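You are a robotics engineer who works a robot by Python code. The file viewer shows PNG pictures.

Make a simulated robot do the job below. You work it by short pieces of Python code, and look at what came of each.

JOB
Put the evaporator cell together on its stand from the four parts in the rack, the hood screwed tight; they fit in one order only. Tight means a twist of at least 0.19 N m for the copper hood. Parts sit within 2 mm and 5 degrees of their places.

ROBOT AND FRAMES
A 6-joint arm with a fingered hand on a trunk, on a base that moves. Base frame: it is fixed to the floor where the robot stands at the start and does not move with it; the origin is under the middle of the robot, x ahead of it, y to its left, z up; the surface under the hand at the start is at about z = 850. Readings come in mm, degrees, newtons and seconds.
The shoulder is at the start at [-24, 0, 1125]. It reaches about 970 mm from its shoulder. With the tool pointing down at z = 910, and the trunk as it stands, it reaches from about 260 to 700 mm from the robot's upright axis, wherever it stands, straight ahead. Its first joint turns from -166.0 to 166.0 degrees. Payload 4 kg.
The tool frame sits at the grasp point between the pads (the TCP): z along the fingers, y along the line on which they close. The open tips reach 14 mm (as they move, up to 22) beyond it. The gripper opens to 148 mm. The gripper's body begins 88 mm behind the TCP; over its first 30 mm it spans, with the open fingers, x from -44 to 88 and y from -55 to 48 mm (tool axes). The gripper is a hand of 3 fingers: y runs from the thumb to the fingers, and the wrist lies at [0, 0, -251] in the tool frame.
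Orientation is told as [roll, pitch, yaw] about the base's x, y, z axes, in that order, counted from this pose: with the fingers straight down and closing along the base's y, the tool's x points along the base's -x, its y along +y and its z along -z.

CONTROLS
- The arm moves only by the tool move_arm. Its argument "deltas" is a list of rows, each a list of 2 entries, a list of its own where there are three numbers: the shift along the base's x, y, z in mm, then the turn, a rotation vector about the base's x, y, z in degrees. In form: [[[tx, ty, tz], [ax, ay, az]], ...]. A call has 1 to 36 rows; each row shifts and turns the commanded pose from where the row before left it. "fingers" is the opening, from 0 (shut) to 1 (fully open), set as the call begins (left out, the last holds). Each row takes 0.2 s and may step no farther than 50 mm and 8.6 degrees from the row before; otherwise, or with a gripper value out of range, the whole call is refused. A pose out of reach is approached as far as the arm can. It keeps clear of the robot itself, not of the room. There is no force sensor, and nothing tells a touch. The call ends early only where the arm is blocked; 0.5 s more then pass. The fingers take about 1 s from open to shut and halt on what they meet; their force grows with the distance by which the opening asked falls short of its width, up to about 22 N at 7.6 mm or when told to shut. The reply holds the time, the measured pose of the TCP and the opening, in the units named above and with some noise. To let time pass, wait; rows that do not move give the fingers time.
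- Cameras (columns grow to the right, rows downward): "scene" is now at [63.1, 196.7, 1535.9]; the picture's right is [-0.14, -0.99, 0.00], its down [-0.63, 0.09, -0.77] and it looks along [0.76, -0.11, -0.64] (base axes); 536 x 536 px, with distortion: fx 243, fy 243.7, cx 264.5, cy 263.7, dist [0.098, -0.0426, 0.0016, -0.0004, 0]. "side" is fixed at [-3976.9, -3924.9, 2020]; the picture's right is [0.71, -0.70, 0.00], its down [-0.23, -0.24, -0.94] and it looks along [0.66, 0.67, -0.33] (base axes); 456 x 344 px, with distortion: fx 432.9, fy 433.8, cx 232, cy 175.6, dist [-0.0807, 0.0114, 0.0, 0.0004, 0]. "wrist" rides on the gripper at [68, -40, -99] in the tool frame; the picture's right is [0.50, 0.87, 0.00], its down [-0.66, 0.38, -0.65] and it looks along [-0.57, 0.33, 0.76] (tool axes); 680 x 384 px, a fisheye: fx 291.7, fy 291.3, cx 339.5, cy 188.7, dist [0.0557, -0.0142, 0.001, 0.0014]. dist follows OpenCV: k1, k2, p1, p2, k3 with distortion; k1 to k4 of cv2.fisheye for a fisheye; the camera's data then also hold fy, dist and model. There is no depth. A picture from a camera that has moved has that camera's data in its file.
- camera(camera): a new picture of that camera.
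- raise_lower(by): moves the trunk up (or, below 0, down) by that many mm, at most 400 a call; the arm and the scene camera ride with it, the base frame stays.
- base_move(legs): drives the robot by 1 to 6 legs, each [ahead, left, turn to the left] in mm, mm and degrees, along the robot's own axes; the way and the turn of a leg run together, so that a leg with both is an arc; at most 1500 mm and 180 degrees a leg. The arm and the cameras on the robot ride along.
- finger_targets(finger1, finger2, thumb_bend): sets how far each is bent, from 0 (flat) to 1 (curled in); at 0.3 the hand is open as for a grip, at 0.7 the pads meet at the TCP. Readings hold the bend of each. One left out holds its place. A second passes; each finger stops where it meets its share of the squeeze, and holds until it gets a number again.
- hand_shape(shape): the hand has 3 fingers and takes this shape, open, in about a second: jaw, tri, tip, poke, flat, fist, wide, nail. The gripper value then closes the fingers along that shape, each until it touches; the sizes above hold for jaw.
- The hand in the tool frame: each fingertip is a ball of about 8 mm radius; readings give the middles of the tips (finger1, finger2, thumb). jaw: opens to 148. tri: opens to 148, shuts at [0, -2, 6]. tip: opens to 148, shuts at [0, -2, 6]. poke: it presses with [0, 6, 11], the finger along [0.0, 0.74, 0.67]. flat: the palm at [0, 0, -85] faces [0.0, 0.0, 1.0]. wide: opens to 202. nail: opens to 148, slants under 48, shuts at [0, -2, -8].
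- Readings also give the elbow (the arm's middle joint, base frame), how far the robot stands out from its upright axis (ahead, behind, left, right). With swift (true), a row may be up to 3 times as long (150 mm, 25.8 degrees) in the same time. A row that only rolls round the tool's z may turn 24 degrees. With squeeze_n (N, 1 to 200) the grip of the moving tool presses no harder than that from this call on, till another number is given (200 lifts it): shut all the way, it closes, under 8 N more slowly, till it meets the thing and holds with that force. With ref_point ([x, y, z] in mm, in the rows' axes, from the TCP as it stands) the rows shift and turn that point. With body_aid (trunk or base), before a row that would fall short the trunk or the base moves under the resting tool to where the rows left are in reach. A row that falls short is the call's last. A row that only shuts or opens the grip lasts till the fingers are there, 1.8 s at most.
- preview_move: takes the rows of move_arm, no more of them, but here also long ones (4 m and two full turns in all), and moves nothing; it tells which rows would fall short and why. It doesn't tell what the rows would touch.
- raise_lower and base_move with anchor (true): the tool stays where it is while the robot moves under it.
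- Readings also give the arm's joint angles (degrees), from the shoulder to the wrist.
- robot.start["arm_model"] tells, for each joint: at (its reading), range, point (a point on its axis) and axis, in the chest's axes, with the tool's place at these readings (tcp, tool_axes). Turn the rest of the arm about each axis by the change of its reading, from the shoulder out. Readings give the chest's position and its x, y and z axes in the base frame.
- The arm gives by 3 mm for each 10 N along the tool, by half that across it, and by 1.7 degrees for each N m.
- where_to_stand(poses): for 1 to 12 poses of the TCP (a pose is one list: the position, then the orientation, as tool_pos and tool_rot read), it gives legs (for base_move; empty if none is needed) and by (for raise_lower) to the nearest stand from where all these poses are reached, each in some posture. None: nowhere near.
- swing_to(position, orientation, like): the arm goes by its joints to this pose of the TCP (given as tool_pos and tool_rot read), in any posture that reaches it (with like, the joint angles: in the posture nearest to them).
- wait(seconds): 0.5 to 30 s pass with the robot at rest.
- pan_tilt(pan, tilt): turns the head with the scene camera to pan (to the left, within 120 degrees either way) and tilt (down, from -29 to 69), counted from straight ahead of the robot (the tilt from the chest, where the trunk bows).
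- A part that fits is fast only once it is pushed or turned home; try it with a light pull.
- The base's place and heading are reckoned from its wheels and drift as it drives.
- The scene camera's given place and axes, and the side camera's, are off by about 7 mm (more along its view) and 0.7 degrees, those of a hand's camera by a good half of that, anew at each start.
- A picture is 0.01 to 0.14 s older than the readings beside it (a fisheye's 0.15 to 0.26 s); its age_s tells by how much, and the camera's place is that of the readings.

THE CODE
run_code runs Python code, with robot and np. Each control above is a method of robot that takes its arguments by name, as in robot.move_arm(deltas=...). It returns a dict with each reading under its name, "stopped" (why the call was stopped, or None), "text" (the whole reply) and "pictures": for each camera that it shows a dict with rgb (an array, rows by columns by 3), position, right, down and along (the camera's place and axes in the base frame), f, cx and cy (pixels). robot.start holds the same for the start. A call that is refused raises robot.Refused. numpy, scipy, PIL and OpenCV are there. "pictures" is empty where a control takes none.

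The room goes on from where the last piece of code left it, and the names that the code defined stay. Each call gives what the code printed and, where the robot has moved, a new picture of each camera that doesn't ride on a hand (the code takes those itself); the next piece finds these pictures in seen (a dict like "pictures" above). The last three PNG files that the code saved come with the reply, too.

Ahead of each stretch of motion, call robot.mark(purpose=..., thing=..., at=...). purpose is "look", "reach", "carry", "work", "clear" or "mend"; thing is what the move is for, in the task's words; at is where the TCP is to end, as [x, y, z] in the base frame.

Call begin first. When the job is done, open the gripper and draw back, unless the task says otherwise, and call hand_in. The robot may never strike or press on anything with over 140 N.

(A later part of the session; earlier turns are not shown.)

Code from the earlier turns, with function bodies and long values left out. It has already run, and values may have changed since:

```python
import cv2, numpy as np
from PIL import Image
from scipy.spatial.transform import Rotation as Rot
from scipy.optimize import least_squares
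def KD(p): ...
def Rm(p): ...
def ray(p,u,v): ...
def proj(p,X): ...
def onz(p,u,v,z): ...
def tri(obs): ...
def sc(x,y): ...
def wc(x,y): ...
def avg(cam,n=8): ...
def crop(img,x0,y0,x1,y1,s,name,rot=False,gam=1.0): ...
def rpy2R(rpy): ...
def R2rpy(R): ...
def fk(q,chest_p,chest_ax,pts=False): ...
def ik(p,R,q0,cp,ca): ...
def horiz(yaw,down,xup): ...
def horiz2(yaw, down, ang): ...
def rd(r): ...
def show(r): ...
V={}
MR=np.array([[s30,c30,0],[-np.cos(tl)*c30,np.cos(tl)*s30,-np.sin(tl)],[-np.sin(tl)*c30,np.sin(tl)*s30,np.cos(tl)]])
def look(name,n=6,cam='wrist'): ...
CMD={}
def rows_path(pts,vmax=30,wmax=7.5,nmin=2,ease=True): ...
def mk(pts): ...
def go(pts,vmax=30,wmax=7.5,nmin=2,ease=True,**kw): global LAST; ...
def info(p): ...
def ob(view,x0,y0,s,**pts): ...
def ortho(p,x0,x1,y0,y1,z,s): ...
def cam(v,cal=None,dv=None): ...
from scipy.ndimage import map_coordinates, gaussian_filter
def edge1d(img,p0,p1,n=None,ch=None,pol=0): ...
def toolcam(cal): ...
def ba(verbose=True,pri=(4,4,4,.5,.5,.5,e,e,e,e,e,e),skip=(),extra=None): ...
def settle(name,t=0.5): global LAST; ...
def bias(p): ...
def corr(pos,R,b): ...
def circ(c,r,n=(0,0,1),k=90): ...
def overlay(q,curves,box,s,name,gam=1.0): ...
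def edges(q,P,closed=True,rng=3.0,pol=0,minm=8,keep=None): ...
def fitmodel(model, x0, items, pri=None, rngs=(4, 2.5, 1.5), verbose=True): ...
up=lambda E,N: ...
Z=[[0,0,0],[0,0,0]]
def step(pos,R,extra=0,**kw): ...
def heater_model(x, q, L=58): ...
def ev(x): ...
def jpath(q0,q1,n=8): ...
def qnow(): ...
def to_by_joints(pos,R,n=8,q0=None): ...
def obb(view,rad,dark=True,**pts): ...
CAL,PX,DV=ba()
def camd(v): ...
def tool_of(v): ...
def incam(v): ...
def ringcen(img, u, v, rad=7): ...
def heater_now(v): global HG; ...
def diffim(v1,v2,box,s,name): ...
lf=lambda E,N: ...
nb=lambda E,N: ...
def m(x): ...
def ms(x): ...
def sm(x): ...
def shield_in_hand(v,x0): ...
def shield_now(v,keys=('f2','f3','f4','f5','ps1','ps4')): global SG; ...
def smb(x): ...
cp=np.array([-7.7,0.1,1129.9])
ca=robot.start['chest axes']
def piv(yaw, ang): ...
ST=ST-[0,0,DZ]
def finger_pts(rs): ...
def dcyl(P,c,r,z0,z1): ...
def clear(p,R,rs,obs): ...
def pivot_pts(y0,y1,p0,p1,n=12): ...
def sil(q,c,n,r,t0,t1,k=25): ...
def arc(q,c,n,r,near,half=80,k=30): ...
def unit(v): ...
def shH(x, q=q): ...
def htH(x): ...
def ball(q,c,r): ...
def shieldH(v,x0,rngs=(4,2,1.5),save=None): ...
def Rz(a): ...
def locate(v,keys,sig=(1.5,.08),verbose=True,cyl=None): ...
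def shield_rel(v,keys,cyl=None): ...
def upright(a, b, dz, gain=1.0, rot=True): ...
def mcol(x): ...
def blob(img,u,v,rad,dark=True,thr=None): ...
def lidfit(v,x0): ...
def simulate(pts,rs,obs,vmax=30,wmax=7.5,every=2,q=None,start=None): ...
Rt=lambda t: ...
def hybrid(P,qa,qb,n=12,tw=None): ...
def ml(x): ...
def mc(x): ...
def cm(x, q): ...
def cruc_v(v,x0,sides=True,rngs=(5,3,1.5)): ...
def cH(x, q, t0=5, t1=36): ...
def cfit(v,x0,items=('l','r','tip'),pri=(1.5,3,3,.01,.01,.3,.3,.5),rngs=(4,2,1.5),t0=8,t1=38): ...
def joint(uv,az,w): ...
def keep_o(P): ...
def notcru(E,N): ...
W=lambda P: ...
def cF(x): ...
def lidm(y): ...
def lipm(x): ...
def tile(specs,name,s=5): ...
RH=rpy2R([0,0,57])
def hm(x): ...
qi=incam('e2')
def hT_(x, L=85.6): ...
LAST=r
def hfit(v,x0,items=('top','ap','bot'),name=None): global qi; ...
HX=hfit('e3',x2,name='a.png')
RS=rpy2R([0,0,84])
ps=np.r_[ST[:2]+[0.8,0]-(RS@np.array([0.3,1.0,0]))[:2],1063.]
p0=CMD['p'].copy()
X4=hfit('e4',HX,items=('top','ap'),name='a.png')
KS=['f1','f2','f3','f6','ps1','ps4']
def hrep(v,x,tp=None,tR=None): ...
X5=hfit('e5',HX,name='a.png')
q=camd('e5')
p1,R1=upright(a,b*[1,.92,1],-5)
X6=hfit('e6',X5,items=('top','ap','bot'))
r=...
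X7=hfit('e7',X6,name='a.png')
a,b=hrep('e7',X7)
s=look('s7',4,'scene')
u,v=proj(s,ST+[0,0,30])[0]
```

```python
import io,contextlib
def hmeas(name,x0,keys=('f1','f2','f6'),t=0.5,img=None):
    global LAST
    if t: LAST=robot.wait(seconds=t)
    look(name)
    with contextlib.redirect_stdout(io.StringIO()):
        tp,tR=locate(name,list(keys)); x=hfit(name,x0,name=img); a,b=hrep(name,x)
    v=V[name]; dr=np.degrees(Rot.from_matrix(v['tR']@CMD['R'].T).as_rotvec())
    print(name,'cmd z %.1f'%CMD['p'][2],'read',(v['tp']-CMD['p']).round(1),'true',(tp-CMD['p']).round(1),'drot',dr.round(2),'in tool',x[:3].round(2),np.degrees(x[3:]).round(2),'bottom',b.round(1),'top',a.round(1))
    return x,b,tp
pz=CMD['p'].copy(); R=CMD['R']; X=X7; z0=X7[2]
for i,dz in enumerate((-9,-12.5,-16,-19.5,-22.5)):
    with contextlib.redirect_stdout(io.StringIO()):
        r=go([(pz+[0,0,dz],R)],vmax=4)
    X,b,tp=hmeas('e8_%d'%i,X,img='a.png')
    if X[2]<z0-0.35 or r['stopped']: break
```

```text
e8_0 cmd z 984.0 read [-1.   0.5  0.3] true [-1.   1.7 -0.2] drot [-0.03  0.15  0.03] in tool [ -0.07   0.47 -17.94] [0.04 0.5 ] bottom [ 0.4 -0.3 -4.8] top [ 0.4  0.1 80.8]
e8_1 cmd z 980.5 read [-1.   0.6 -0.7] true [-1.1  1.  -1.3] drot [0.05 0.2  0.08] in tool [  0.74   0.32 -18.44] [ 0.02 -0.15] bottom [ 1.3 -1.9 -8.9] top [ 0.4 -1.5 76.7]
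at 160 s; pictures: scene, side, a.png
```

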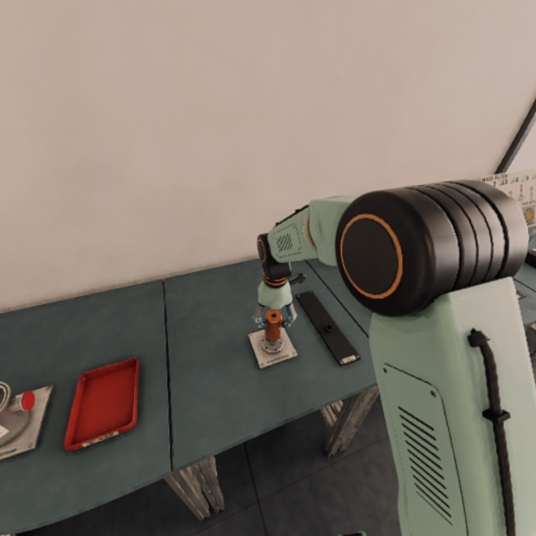

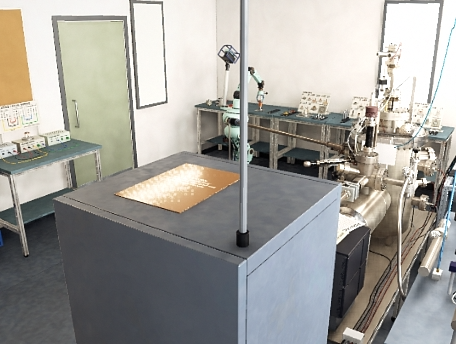

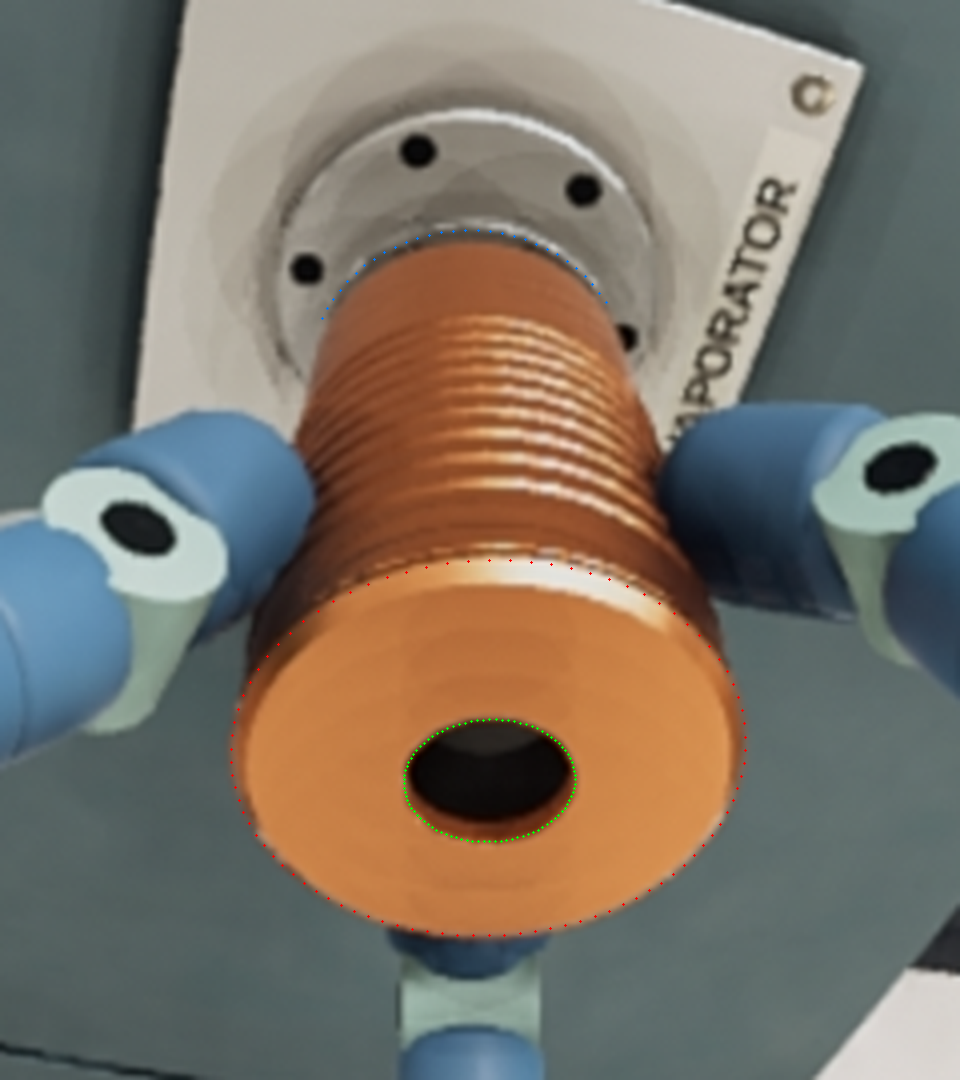

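```python
def hfit(v,x0,items=('top','ap','bot'),name=None):
    global qi
    qi=incam(v); a=V[v]['rgb'].astype(float)
    red=np.clip(128+300*((a[...,0]-a[...,2])/(a[...,0]+a[...,2]+20)-0.2),0,255)
    qr=dict(qi); qr['rgb']=np.dstack([red]*3).astype(np.uint8); qr.pop('lin',None)
    I={'top':(qi,'top',0,lambda E,N:N[:,1]>0.1),'ap':(qi,'ap',0,None),'bot':(qr,'bot',0,None,False)}
    x=fitmodel(hT_,x0,[I[k] for k in items],pri=[3,3,3,.03,.03],rngs=(4,2,1.5))
    n=unit([x[3],x[4],1]); print('   tilt',np.degrees(x[3:]),'bottom',x[:3]+85.6*n)
    if name:
        M=hT_(x); overlay(qi,[M['top'],M['ap'],M['bot']],(230,10,470,280),4,name)
    return x
for v in('e3','e5','e7','e8_0','e8_1'):
    X=hfit(v,X7,name='a.png')
    if v not in('e3',): hrep(v,X)
diffim('e8_0','e8_1',(230,10,470,280),4,'b.png')
```

```text
fit [  0.62   0.7  -18.65   0.     0.  ] sd [0.19 0.14 0.21 0.   0.  ] [('top', 45, 0.24), ('ap', 90, 0.13), ('bot', 30, 0.24)]
   tilt [0.15 0.03] bottom [ 0.84  0.75 66.95]
fit [ -0.13   0.57 -17.89  -0.     0.01] sd [0.2  0.15 0.22 0.   0.  ] [('top', 44, 0.22), ('ap', 90, 0.16), ('bot', 30, 0.24)]
   tilt [-0.2   0.53] bottom [-0.43  1.37 67.71]
   top [ -0.09   2.04 157.42] bottom [-1.13  2.8  71.83] tilt 0.8633465176738383
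fit [ -0.03   0.44 -17.96   0.     0.01] sd [0.19 0.15 0.22 0.   0.  ] [('top', 42, 0.19), ('ap', 90, 0.13), ('bot', 30, 0.35)]
   tilt [0.01 0.57] bottom [-0.01  1.29 67.64]
   top [ 0.03 -0.03 89.19] bottom [-0.04 -0.4   3.59] tilt 0.2584593587831363
fit [  0.07   0.37 -18.12   0.01   0.01] sd [0.19 0.14 0.21 0.   0.  ] [('top', 42, 0.18), ('ap', 88, 0.15), ('bot', 30, 0.37)]
   tilt [0.33 0.5 ] bottom [ 0.55  1.11 67.47]
   top [ 0.46 -0.01 80.98] bottom [ 0.41 -0.87 -4.62] tilt 0.5766901822003148
fit [  0.34   0.58 -17.93  -0.01   0.01] sd [0.2  0.14 0.22 0.   0.  ] [('top', 44, 0.24), ('ap', 89, 0.16), ('bot', 30, 0.27)]
   tilt [-0.35  0.42] bottom [-0.18  1.21 67.67]
   top [ 0.19 -1.05 76.22] bottom [ 0.29 -0.8  -9.38] tilt 0.18271937658861356
at 160 s; pictures: a.png, b.png
```

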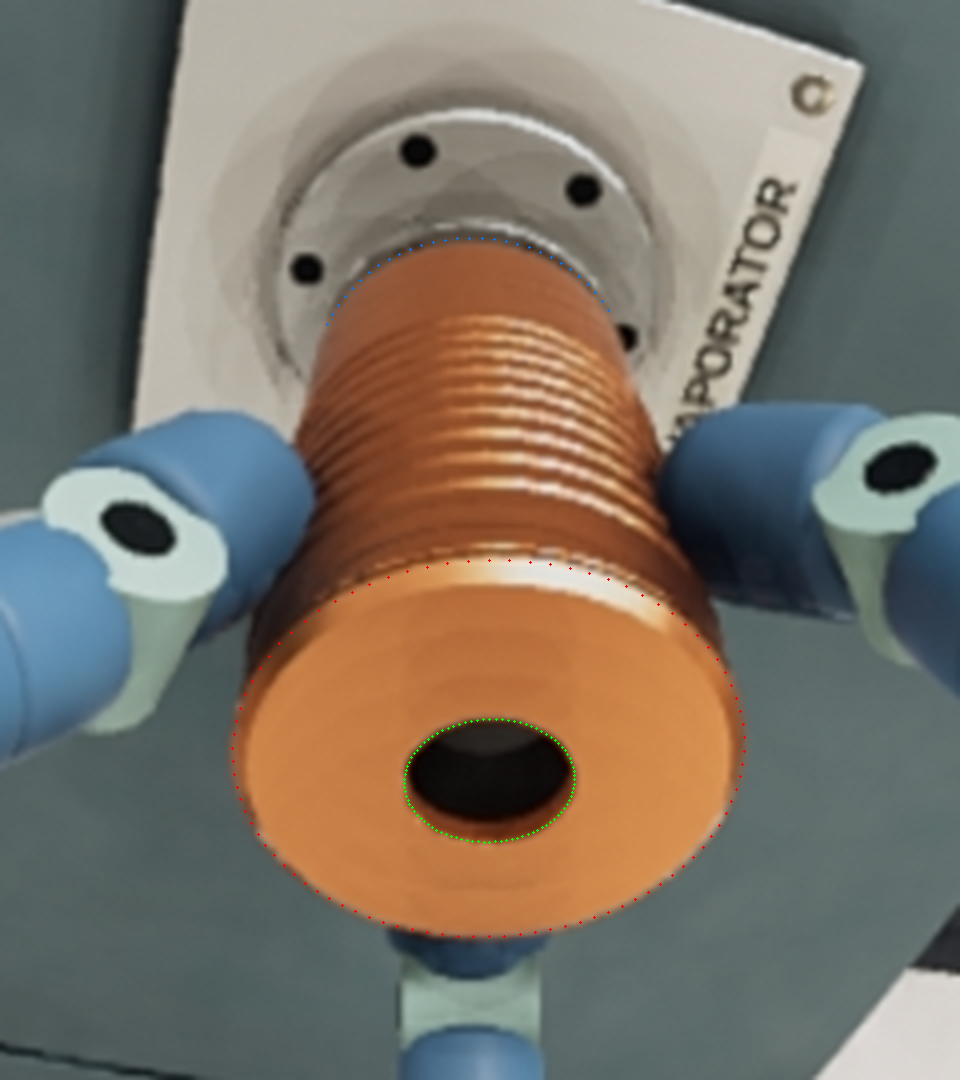

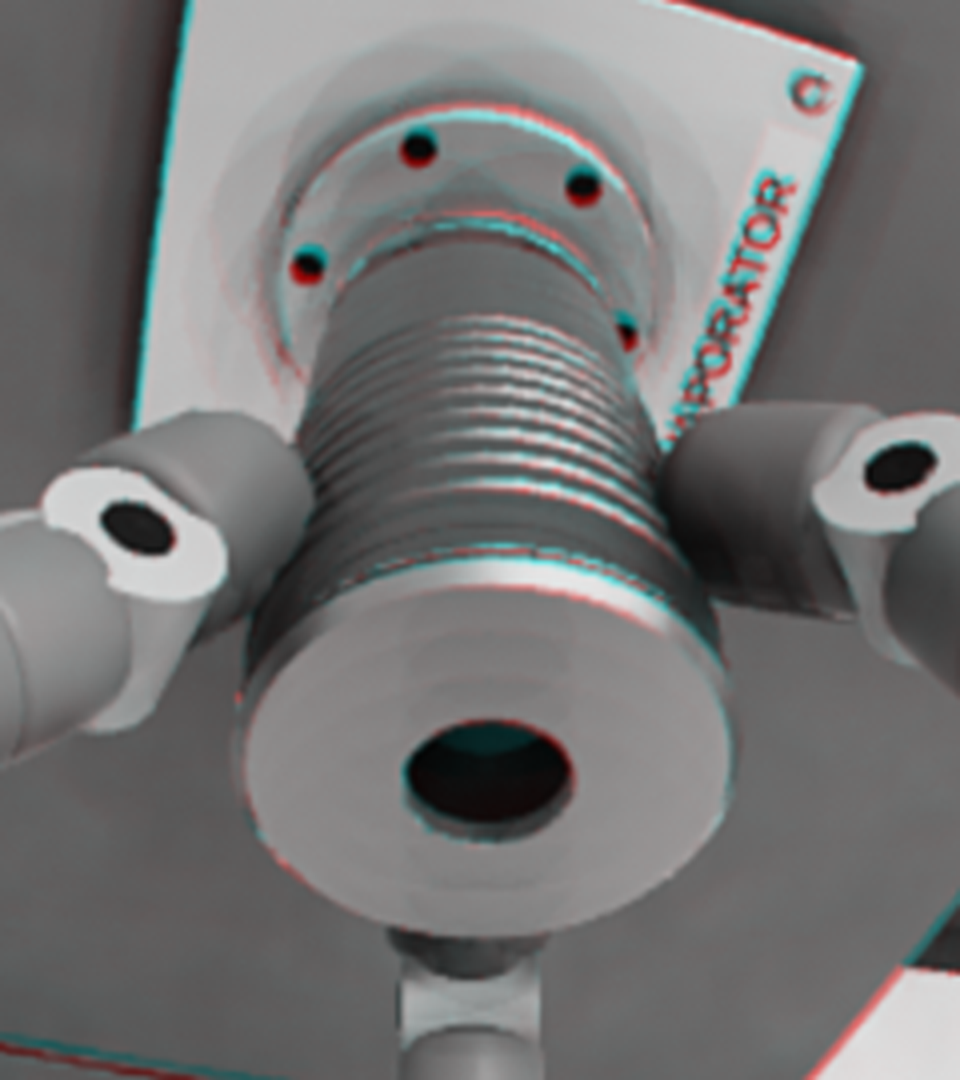

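```python
for i,dz in enumerate((-15.5,-18.5,-21.5)):
    with contextlib.redirect_stdout(io.StringIO()):
        r=go([(pz+[0,0,dz],R)],vmax=4)
    X,b,tp=hmeas('e9_%d'%i,X,img='a.png')
    if X[2]<-18.45 or r['stopped']: break
diffim('e8_1','e9_%d'%i,(230,10,470,280),4,'b.png')
```

```text
e9_0 cmd z 977.5 read [-0.4 -0.2 -0.4] true [-1.8  1.3 -0.3] drot [-0.06  0.05 -0.01] in tool [  0.44   0.61 -18.05] [-0.32 -0.1 ] bottom [  0.5  -0.8 -11.2] top [-0.6 -0.8 74.4]
e9_1 cmd z 974.5 read [-0.2  1.8  0.1] true [-1.4  1.6 -0.4] drot [-0.03  0.13  0.12] in tool [  0.15   0.42 -17.88] [-0.25  0.38] bottom [  0.3  -0.3 -14.5] top [ 0.  -0.3 71.1]
e9_2 cmd z 971.5 read [-1.1  0.1  1.4] true [-1.4  1.5  1.4] drot [0.06 0.18 0.11] in tool [  0.05   0.44 -18.64] [-0.17  0.32] bottom [  0.3  -0.2 -14.9] top [ 0.  -0.2 70.7]
at 164 s; pictures: scene, side, a.png, b.png
```

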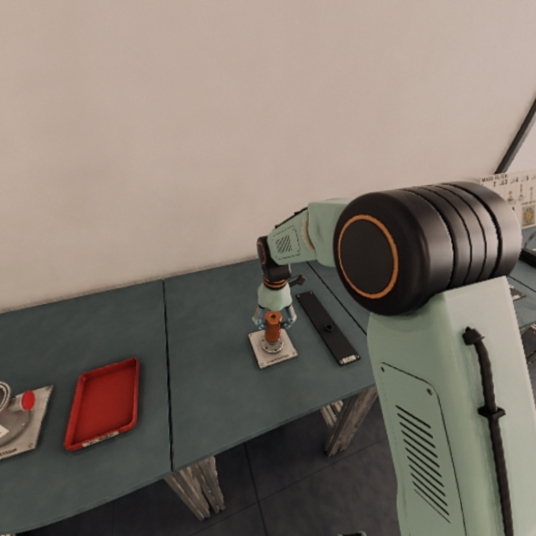

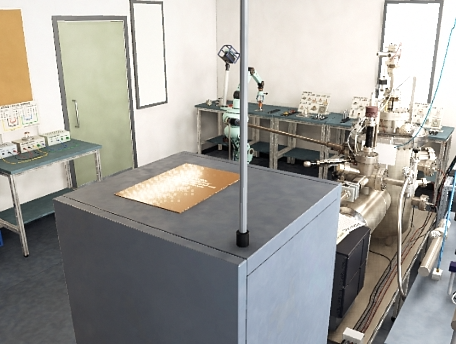

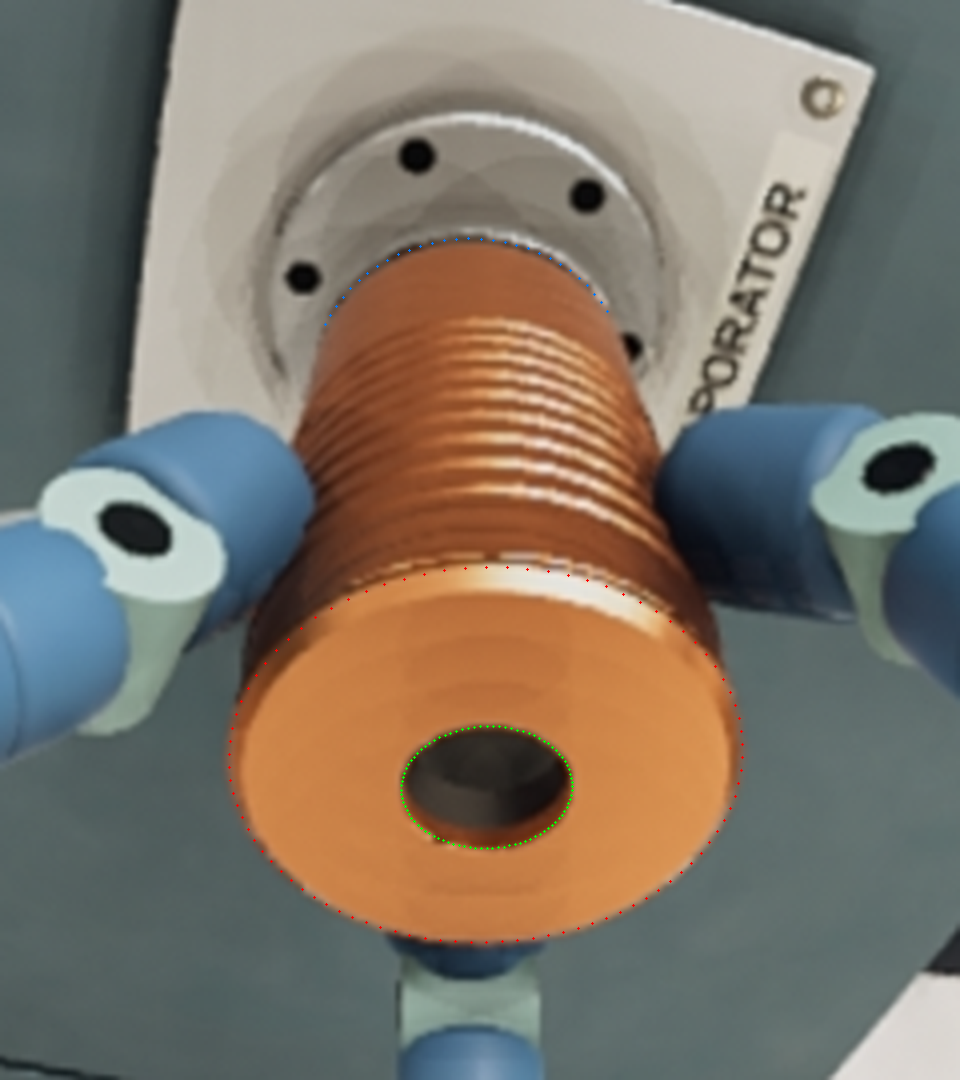

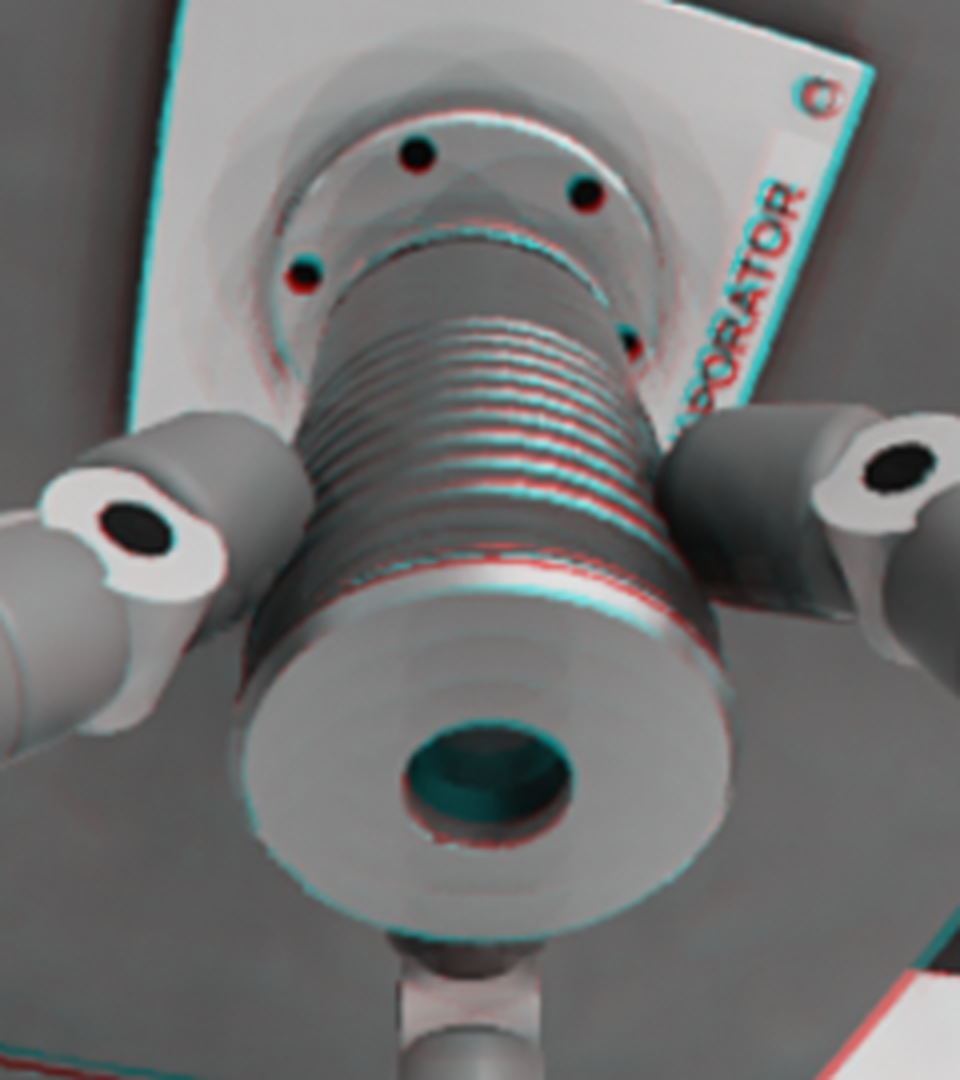

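```python
SC={'p0':CMD['p'].copy(),'R0':CMD['R'].copy(),'th':0.,'dz':0.}
SC['c']=SC['p0']+SC['R0']@np.array([0.0,0.55,0])
def spose(th,dz):
    W=Rz(-th); return SC['c']+W@(SC['p0']-SC['c'])+[0,0,dz], W@SC['R0']
def screw(dth,ddz,w=8.4,**kw):
    n=max(1,int(np.ceil(abs(dth)/20)))
    pts=[spose(SC['th']+dth*t,SC['dz']+ddz*t) for t in np.linspace(0,1,n+1)[1:]]
    r=go(pts,wmax=w,**kw); SC['th']+=dth; SC['dz']+=ddz; return r
def vis_keys():
    c=CMD['R']@np.array([68,-40,0.]); c=unit(c[:2]); return [k for k in('f1','f2','f3','f4','f5','f6') if unit((PX[k]-ST)[:2])@c>0.25]
print(Rz(90).round(2),vis_keys())
robot.mark(purpose='work',thing='copper hood',at=[540,90,968])
r=screw(120,-0.7,squeeze_n=10)
X,b,tp=hmeas('f1',X,keys=vis_keys(),img='a.png'); print(LAST['fingertips'],LAST['joint angles'])
def hole(vs,name):
    ims=[]
    for v in vs:
        a=V[v]['rgb'][180:230,322:382].astype(float); a=255*np.clip(a/140,0,1)**.7
        ims.append(np.array(Image.fromarray(a.astype(np.uint8)).resize((600,500),Image.LANCZOS)))
    if len(ims)%2: ims.append(ims[0]*0)
    Image.fromarray(np.vstack([np.hstack(ims[i:i+2]) for i in range(0,len(ims),2)])).save(name)
hole(['e9_0','e9_1','e9_2','f1'],'b.png')
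```

```text
[[ 0. -1.  0.]
 [ 1.  0.  0.]
 [ 0.  0.  1.]] ['f1', 'f2']
t 167.3 pos [540.4, 88.5, 973.1] rot [-0.5, 0.0, -35.9] w 44.0 stop None q [-10.3, 25.9, 0.0, 96.6, -2.1, 50.4, -42.5] bend [0.58, 0.59, 0.59]
   rows 17 err [-1.06  0.    2.26] [ 0.01 -0.27  0.1 ]
f1 cmd z 970.8 read [-0.9  0.6  2. ] true [-0.7  1.4  2. ] drot [ 0.06 -0.25  0.15] in tool [  0.82   0.26 -18.56] [0.21 0.5 ] bottom [ -0.2   0.3 -15.2] top [ 0.1  0.  70.4]
[[25.5, 13.6, 4.4], [-24.3, 15.7, 4.7], [-0.3, -28.0, 5.7]] [-10.3, 25.9, 0.0, 96.7, -2.1, 50.3, -42.6]
at 168 s; pictures: scene, side, a.png, b.png
```

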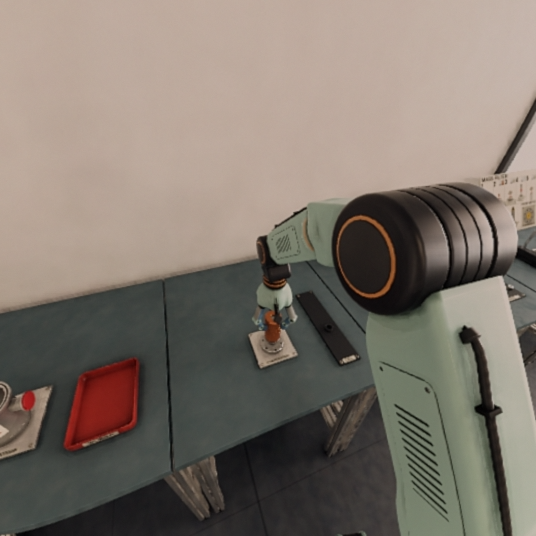

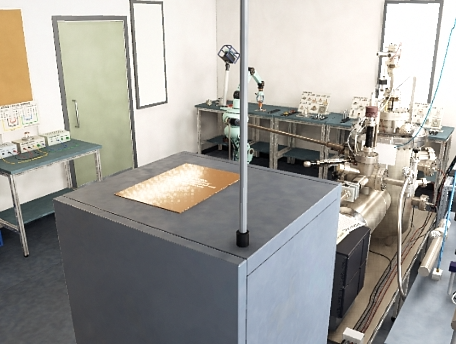

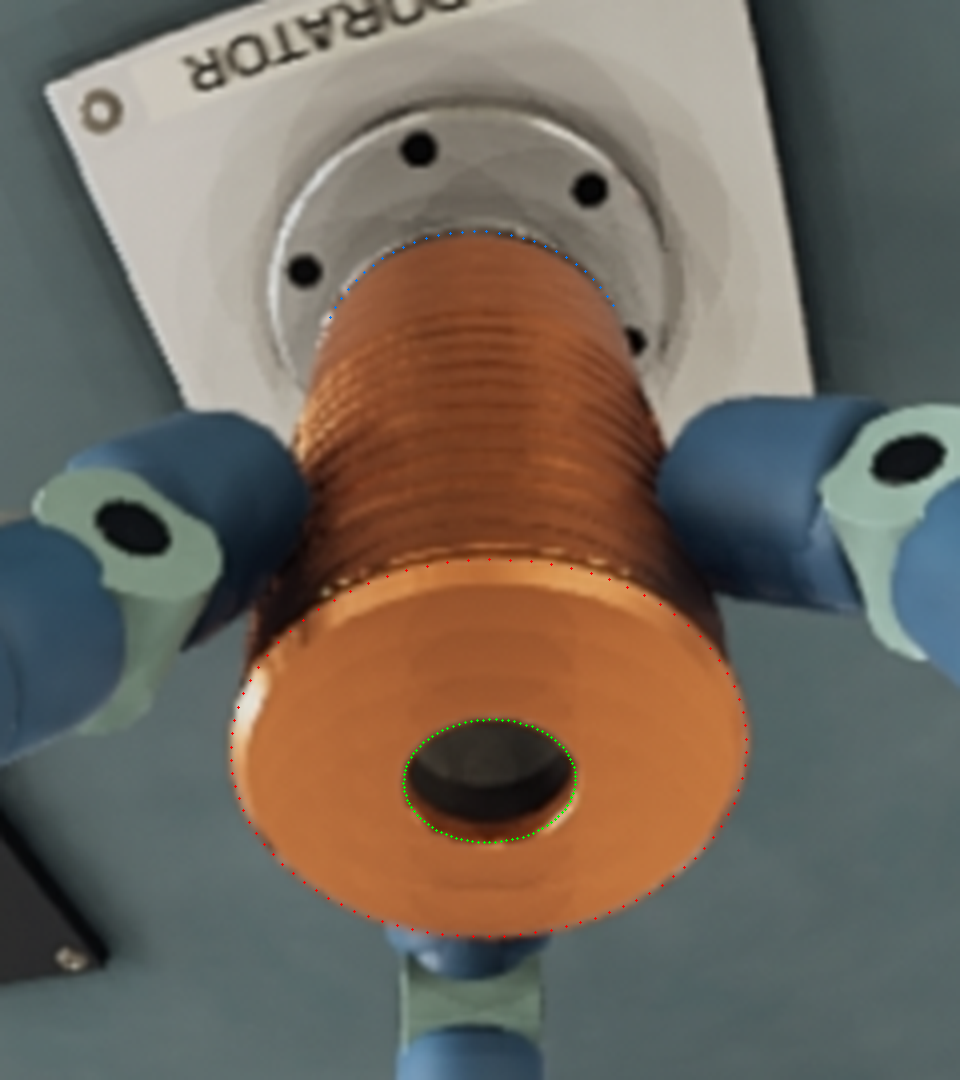

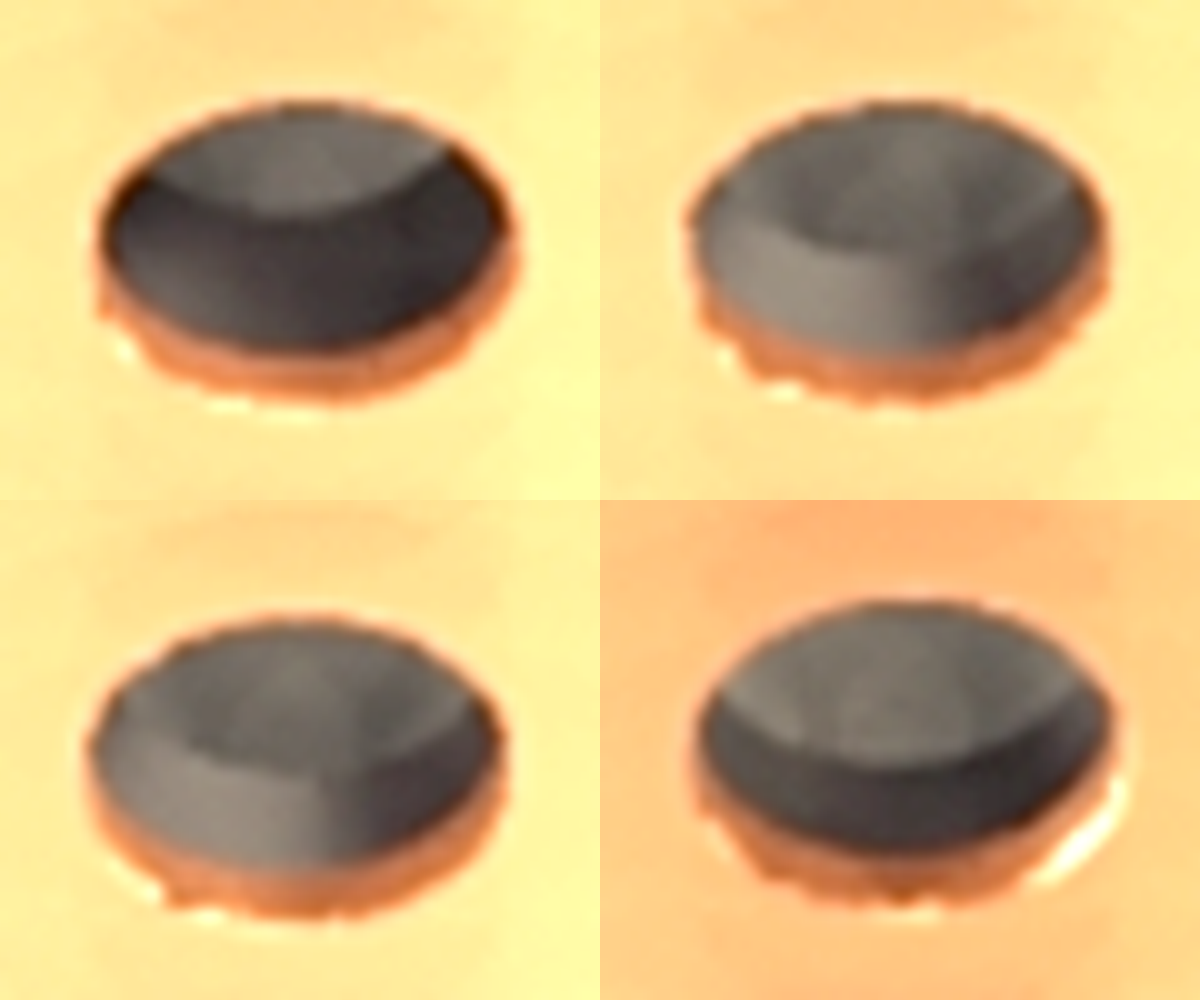

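```python
def gap(v,x0,g0,img=None,off=np.array([0.3,-0.42,0])):
    with contextlib.redirect_stdout(io.StringIO()):
        x=hfit(v,x0)
    q_=incam(v); n=unit([x[3],x[4],1]); o=V[v]['tR'].T@off
    def m(g): return dict(a=arc(q_,x[:3]+o+n*g[0],n,7.61,False,40))
    with contextlib.redirect_stdout(io.StringIO()):
        g=fitmodel(m,[g0],[(q_,'a',0,None,False)],pri=[10],rngs=(2.5,1.5))
    if img: overlay(q_,[m(g)['a'],circ(x[:3],7.87,n)],(322,180,382,230),14,img,gam=.6)
    return g[0]
_edges=edges
def edges(q,P,closed=True,rng=3.0,pol=0,minm=8,keep=None): return _edges(q,P,closed,rng,pol,MINM,keep)
MINM=2.5
for v,g0 in(('e8_1',14),('e9_0',12),('e9_1',9),('e9_2',8.7),('f1',8.3)): print(v,gap(v,X,g0,'a.png'))
MINM=8
```

```text
e8_1 14.391785812831003
e9_0 10.189777592967465
e9_1 7.532408532452642
e9_2 7.216415251638421
f1 7.861230753339863
at 168 s; pictures: a.png
```

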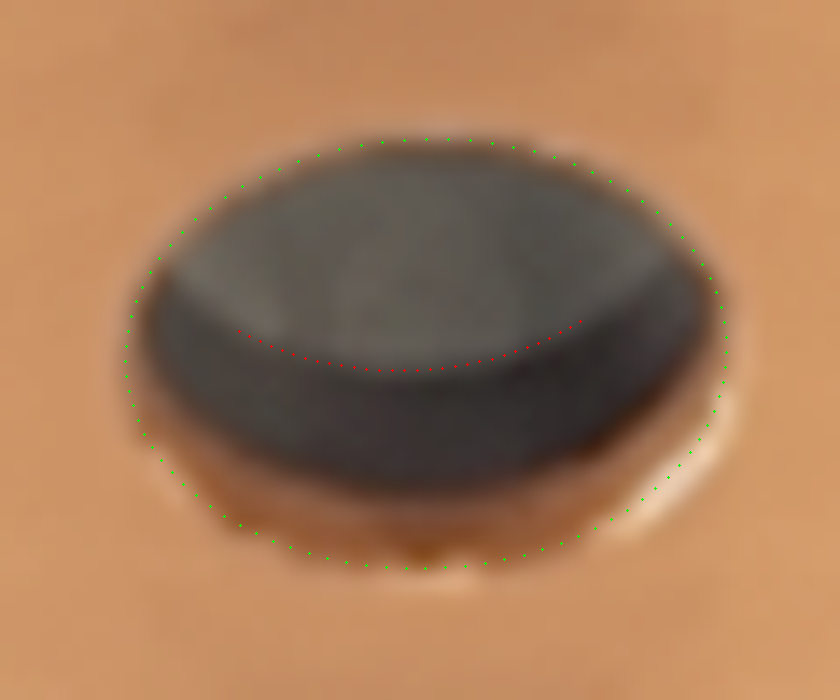

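```python
def twist(n=10):
    ys=[]
    for i in range(n):
        p=robot.camera(camera='wrist')['pictures']['wrist']; tR=Rm(p).T@MR
        ys.append(np.degrees(Rot.from_matrix(tR@CMD['R'].T).as_rotvec()))
    ys=np.array(ys); return ys.mean(0).round(3),ys.std(0).round(3)
print(twist())
r=screw(105,-0.3)
X,b,tp=hmeas('f2',X,keys=vis_keys(),img='a.png'); print(LAST['fingertips'],LAST['joint angles'],twist())
```

```text
(array([ 0.06, -0.25,  0.15]), array([0., 0., 0.]))
t 171.0 pos [540.0, 90.1, 972.0] rot [-0.7, 0.4, -140.9] w 44.3 stop None q [-9.8, 25.7, 0.0, 97.1, -0.7, 49.7, 61.1] bend [0.59, 0.59, 0.58]
   rows 15 err [-1.44  0.73  1.46] [ 0.15 -0.13  0.1 ]
f2 cmd z 970.5 read [-0.9  2.1  1.4] true [-1.6  0.6  1.5] drot [ 0.1  -0.23  0.01] in tool [  1.01  -0.44 -18.57] [-0.27  0.46] bottom [  0.1   0.3 -15.9] top [ 0.   0.  69.7]
[[25.5, 13.6, 4.4], [-26.1, 14.0, 4.9], [0.4, -28.6, 6.2]] [-9.8, 25.6, 0.0, 97.1, -0.7, 49.7, 61.1] (array([ 0.1 , -0.23,  0.01]), array([0., 0., 0.]))
at 171 s; pictures: scene, side, a.png
```

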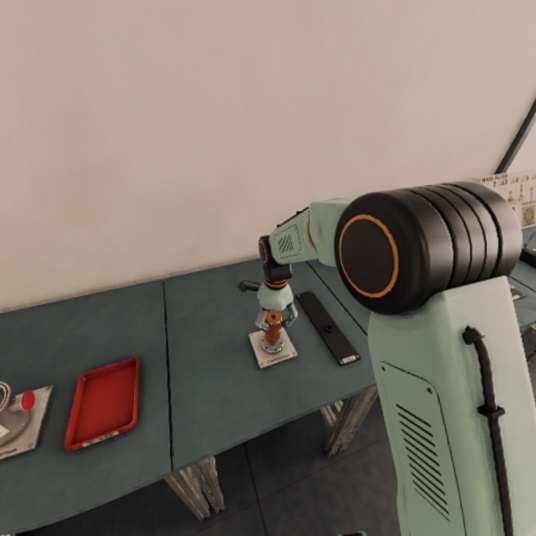

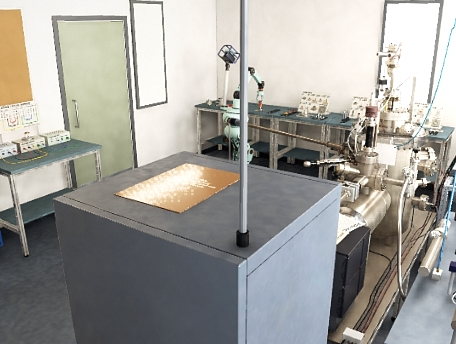

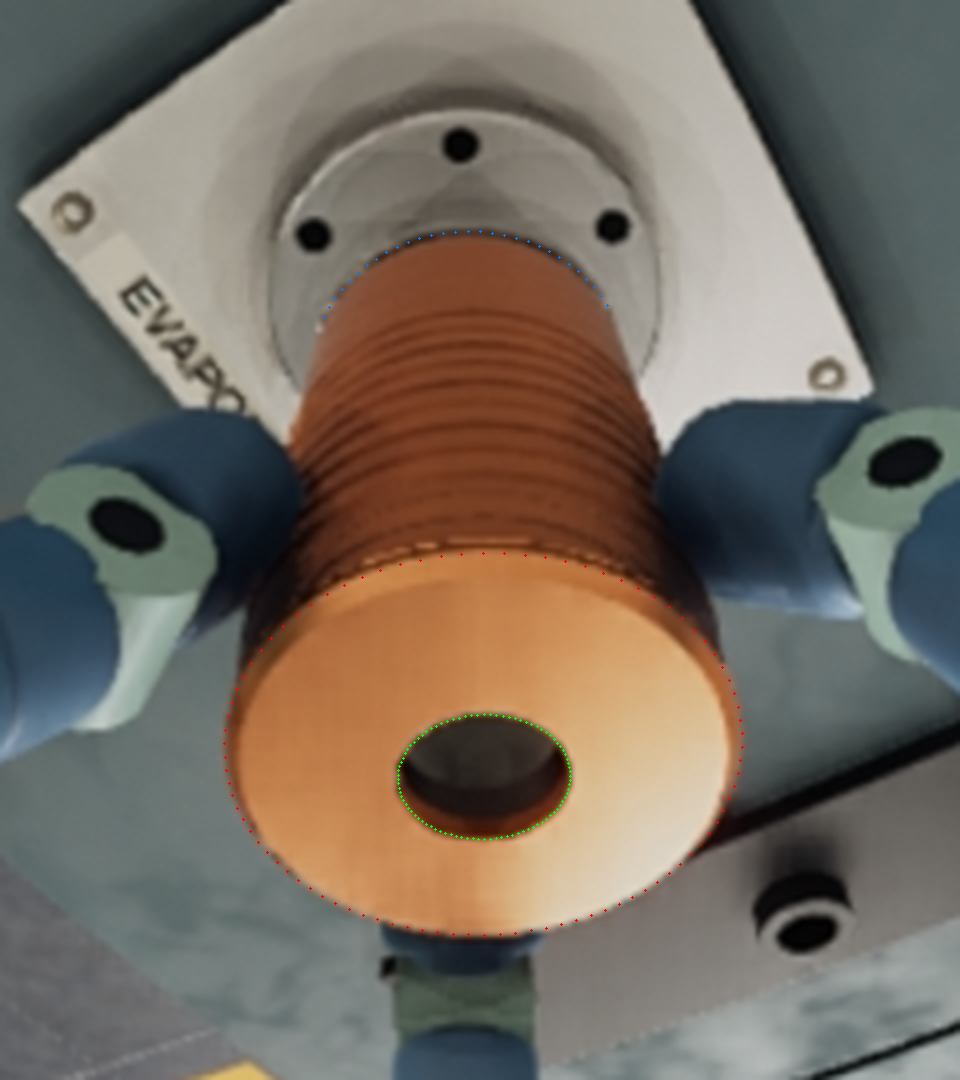

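```python
r=screw(105,-0.3)
X,b,tp=hmeas('f3',X,keys=vis_keys(),img='a.png'); print(LAST['fingertips'],LAST['joint angles'])
MINM=2.5; print(gap('f2',X,7,None),gap('f3',X,6.5,'b.png')); MINM=8
```

```text
t 174.7 pos [540.3, 89.0, 972.7] rot [-0.5, 0.2, 114.2] w 43.1 stop None q [-10.2, 25.5, 0.0, 97.4, -1.9, 49.1, 167.0] bend [0.59, 0.58, 0.59]
   rows 15 err [-1.99 -0.16  2.46] [-0.06  0.16  0.2 ]
f3 cmd z 970.2 read [-1.4  0.4  2.5] true [-1.9  1.5  2. ] drot [-0.04  0.33  0.35] in tool [  0.19  -0.2  -18.01] [-0.27  0.22] bottom [  0.3   0.1 -16.3] top [ 0.2 -0.2 69.3]
[[24.6, 13.9, 4.7], [-26.4, 14.1, 5.6], [0.4, -28.6, 6.2]] [-10.2, 25.5, 0.0, 97.4, -1.9, 49.1, 167.0]
7.126473238912703 5.700510573122696
at 175 s; pictures: scene, side, a.png, b.png
```

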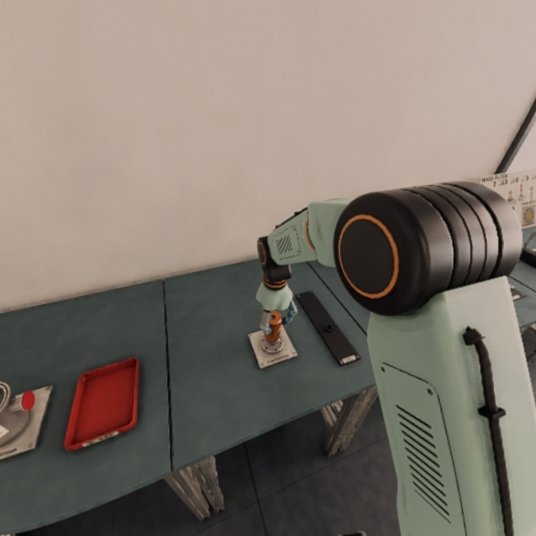

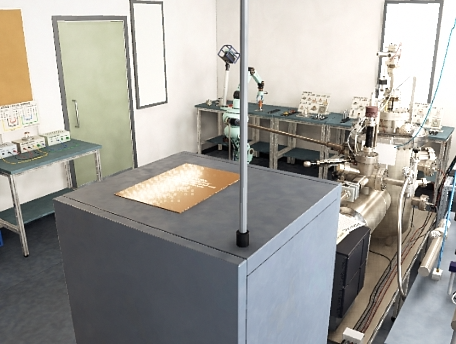

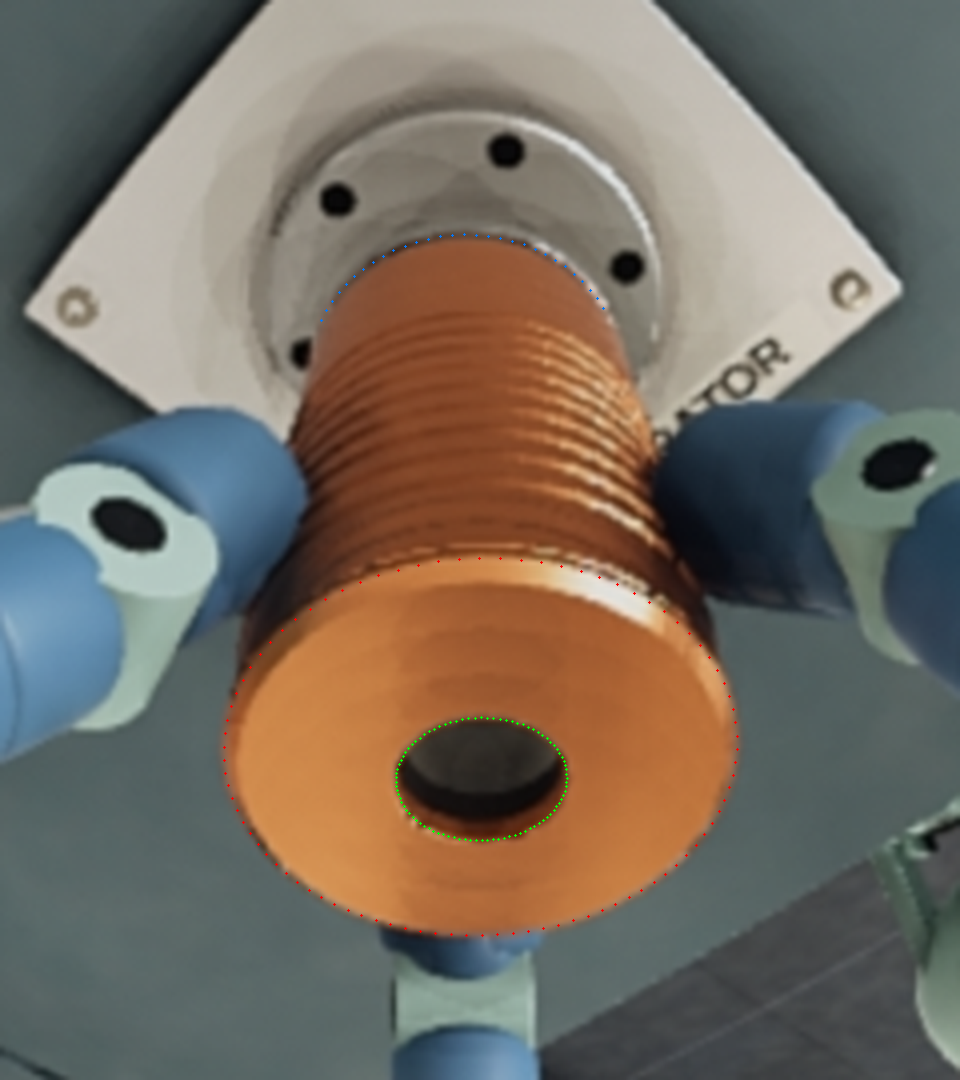

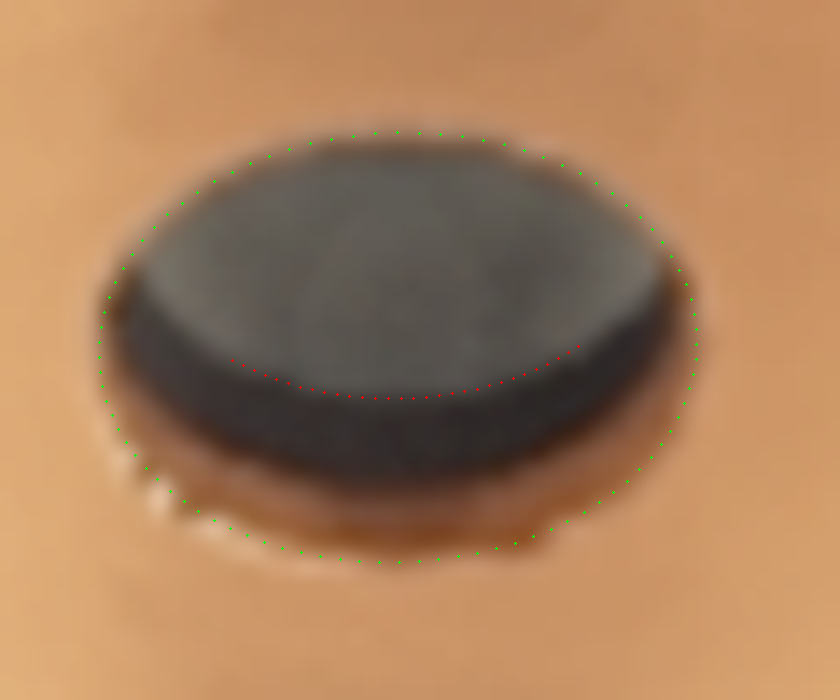

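```python
def blobs(v,keys):
    q=camd(v); img=V[v]['rgb']; O=[]
    for k in keys:
        u,w=proj(q,PX[k])[0]; px=291.7/np.linalg.norm(PX[k]-q['position'])
        O.append(blob(img,u,w,int(5*px)+1)[0])
    return np.array(O)
def relpose(v1,v2):
    # hand's motion from v1 to v2 by dense alignment of the plate, flange, table and rack
    q1=camd(v1); g1=gaussian_filter(V[v1]['rgb'].astype(float).mean(2),.8); g2=gaussian_filter(V[v2]['rgb'].astype(float).mean(2),.8)
    t1,R1=tool_of(v1)
    xs=np.arange(-80,80,.7); G=np.array(np.meshgrid(xs,xs)).reshape(2,-1).T; rr=np.linalg.norm(G,axis=1)
    P=np.c_[G+ST[:2],np.where(rr<35,872.,858.5)]; ok=(rr>25)&((rr<35)|(rr>44))
    uv=proj(q1,P); ok&=(uv[:,1]>3)&(uv[:,1]<104)&(uv[:,0]>3)&(uv[:,0]<676)
    a=V[v1]['rgb'].astype(float); red=gaussian_filter(((a[...,0]-a[...,2])/(a[...,0]+a[...,2]+20)>.18).astype(float),2.5)
    P=P[ok]; uv=uv[ok]; ok=map_coordinates(red,uv.T[::-1],order=1)<.02; P=P[ok]; uv=uv[ok]
    gm=np.hypot(*np.gradient(g1)); ok=map_coordinates(gm,uv.T[::-1],order=1)>3; P=P[ok]; uv=uv[ok]
    I1=map_coordinates(g1,uv.T[::-1],order=3)
    from scipy.ndimage import spline_filter
    c2=spline_filter(g2,3)
    def f(d):
        W=Rot.from_rotvec(np.radians(d[3:6])).as_matrix(); Pp=(P-t1-d[:3])@W+t1
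        I2=map_coordinates(c2,proj(q1,Pp).T[::-1],order=3,prefilter=False,mode='nearest')
        return np.r_[(I2*(1+d[6])+d[7]*100-I1)/3,d[3:5]/.02]
    t2,R2=tool_of(v2); d0=np.r_[t2-t1,0,0,np.degrees(Rot.from_matrix(R2@R1.T).as_rotvec())[2],0,0]
    s=least_squares(f,d0,loss='soft_l1',diff_step=None,x_scale=[1,1,1,.3,.3,.3,.05,.05])
    return s.x[:6].round(2),len(P),round(float(np.median(np.abs(s.fun))*3),2)
r=robot.move_arm(deltas=[Z],fingers=0.45); LAST=r; show(r)
X,b,tp=hmeas('f4',X,keys=vis_keys(),t=0.5,img='a.png')
print('spring back',relpose('f3','f4'))
print('test',relpose('e9_1','e9_2'),relpose('e9_0','e9_1'))
```

```text
t 176.4 pos [540.3, 89.1, 972.7] rot [-0.5, 0.2, 114.2] w 66.2 stop None q [-10.2, 25.5, 0.0, 97.4, -1.9, 49.1, 167.0] bend [0.52, 0.52, 0.52]
f4 cmd z 970.2 read [-1.5  0.5  2.5] true [-1.9  1.5  2. ] drot [-0.04  0.32  0.32] in tool [  0.2   -0.19 -18.02] [-0.29  0.21] bottom [  0.3   0.2 -16.3] top [ 0.2 -0.2 69.3]
spring back (array([ 0.01, -0.05,  0.02,  0.02, -0.01, -0.01]), 5219, 0.64)
test (array([-0.02,  0.12, -0.88, -0.03, -0.  , -0.02]), 5656, 1.12) (array([ 0.3 ,  0.32, -3.2 ,  0.02,  0.03,  0.02]), 6127, 1.47)
at 177 s; pictures: scene, side, a.png
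```

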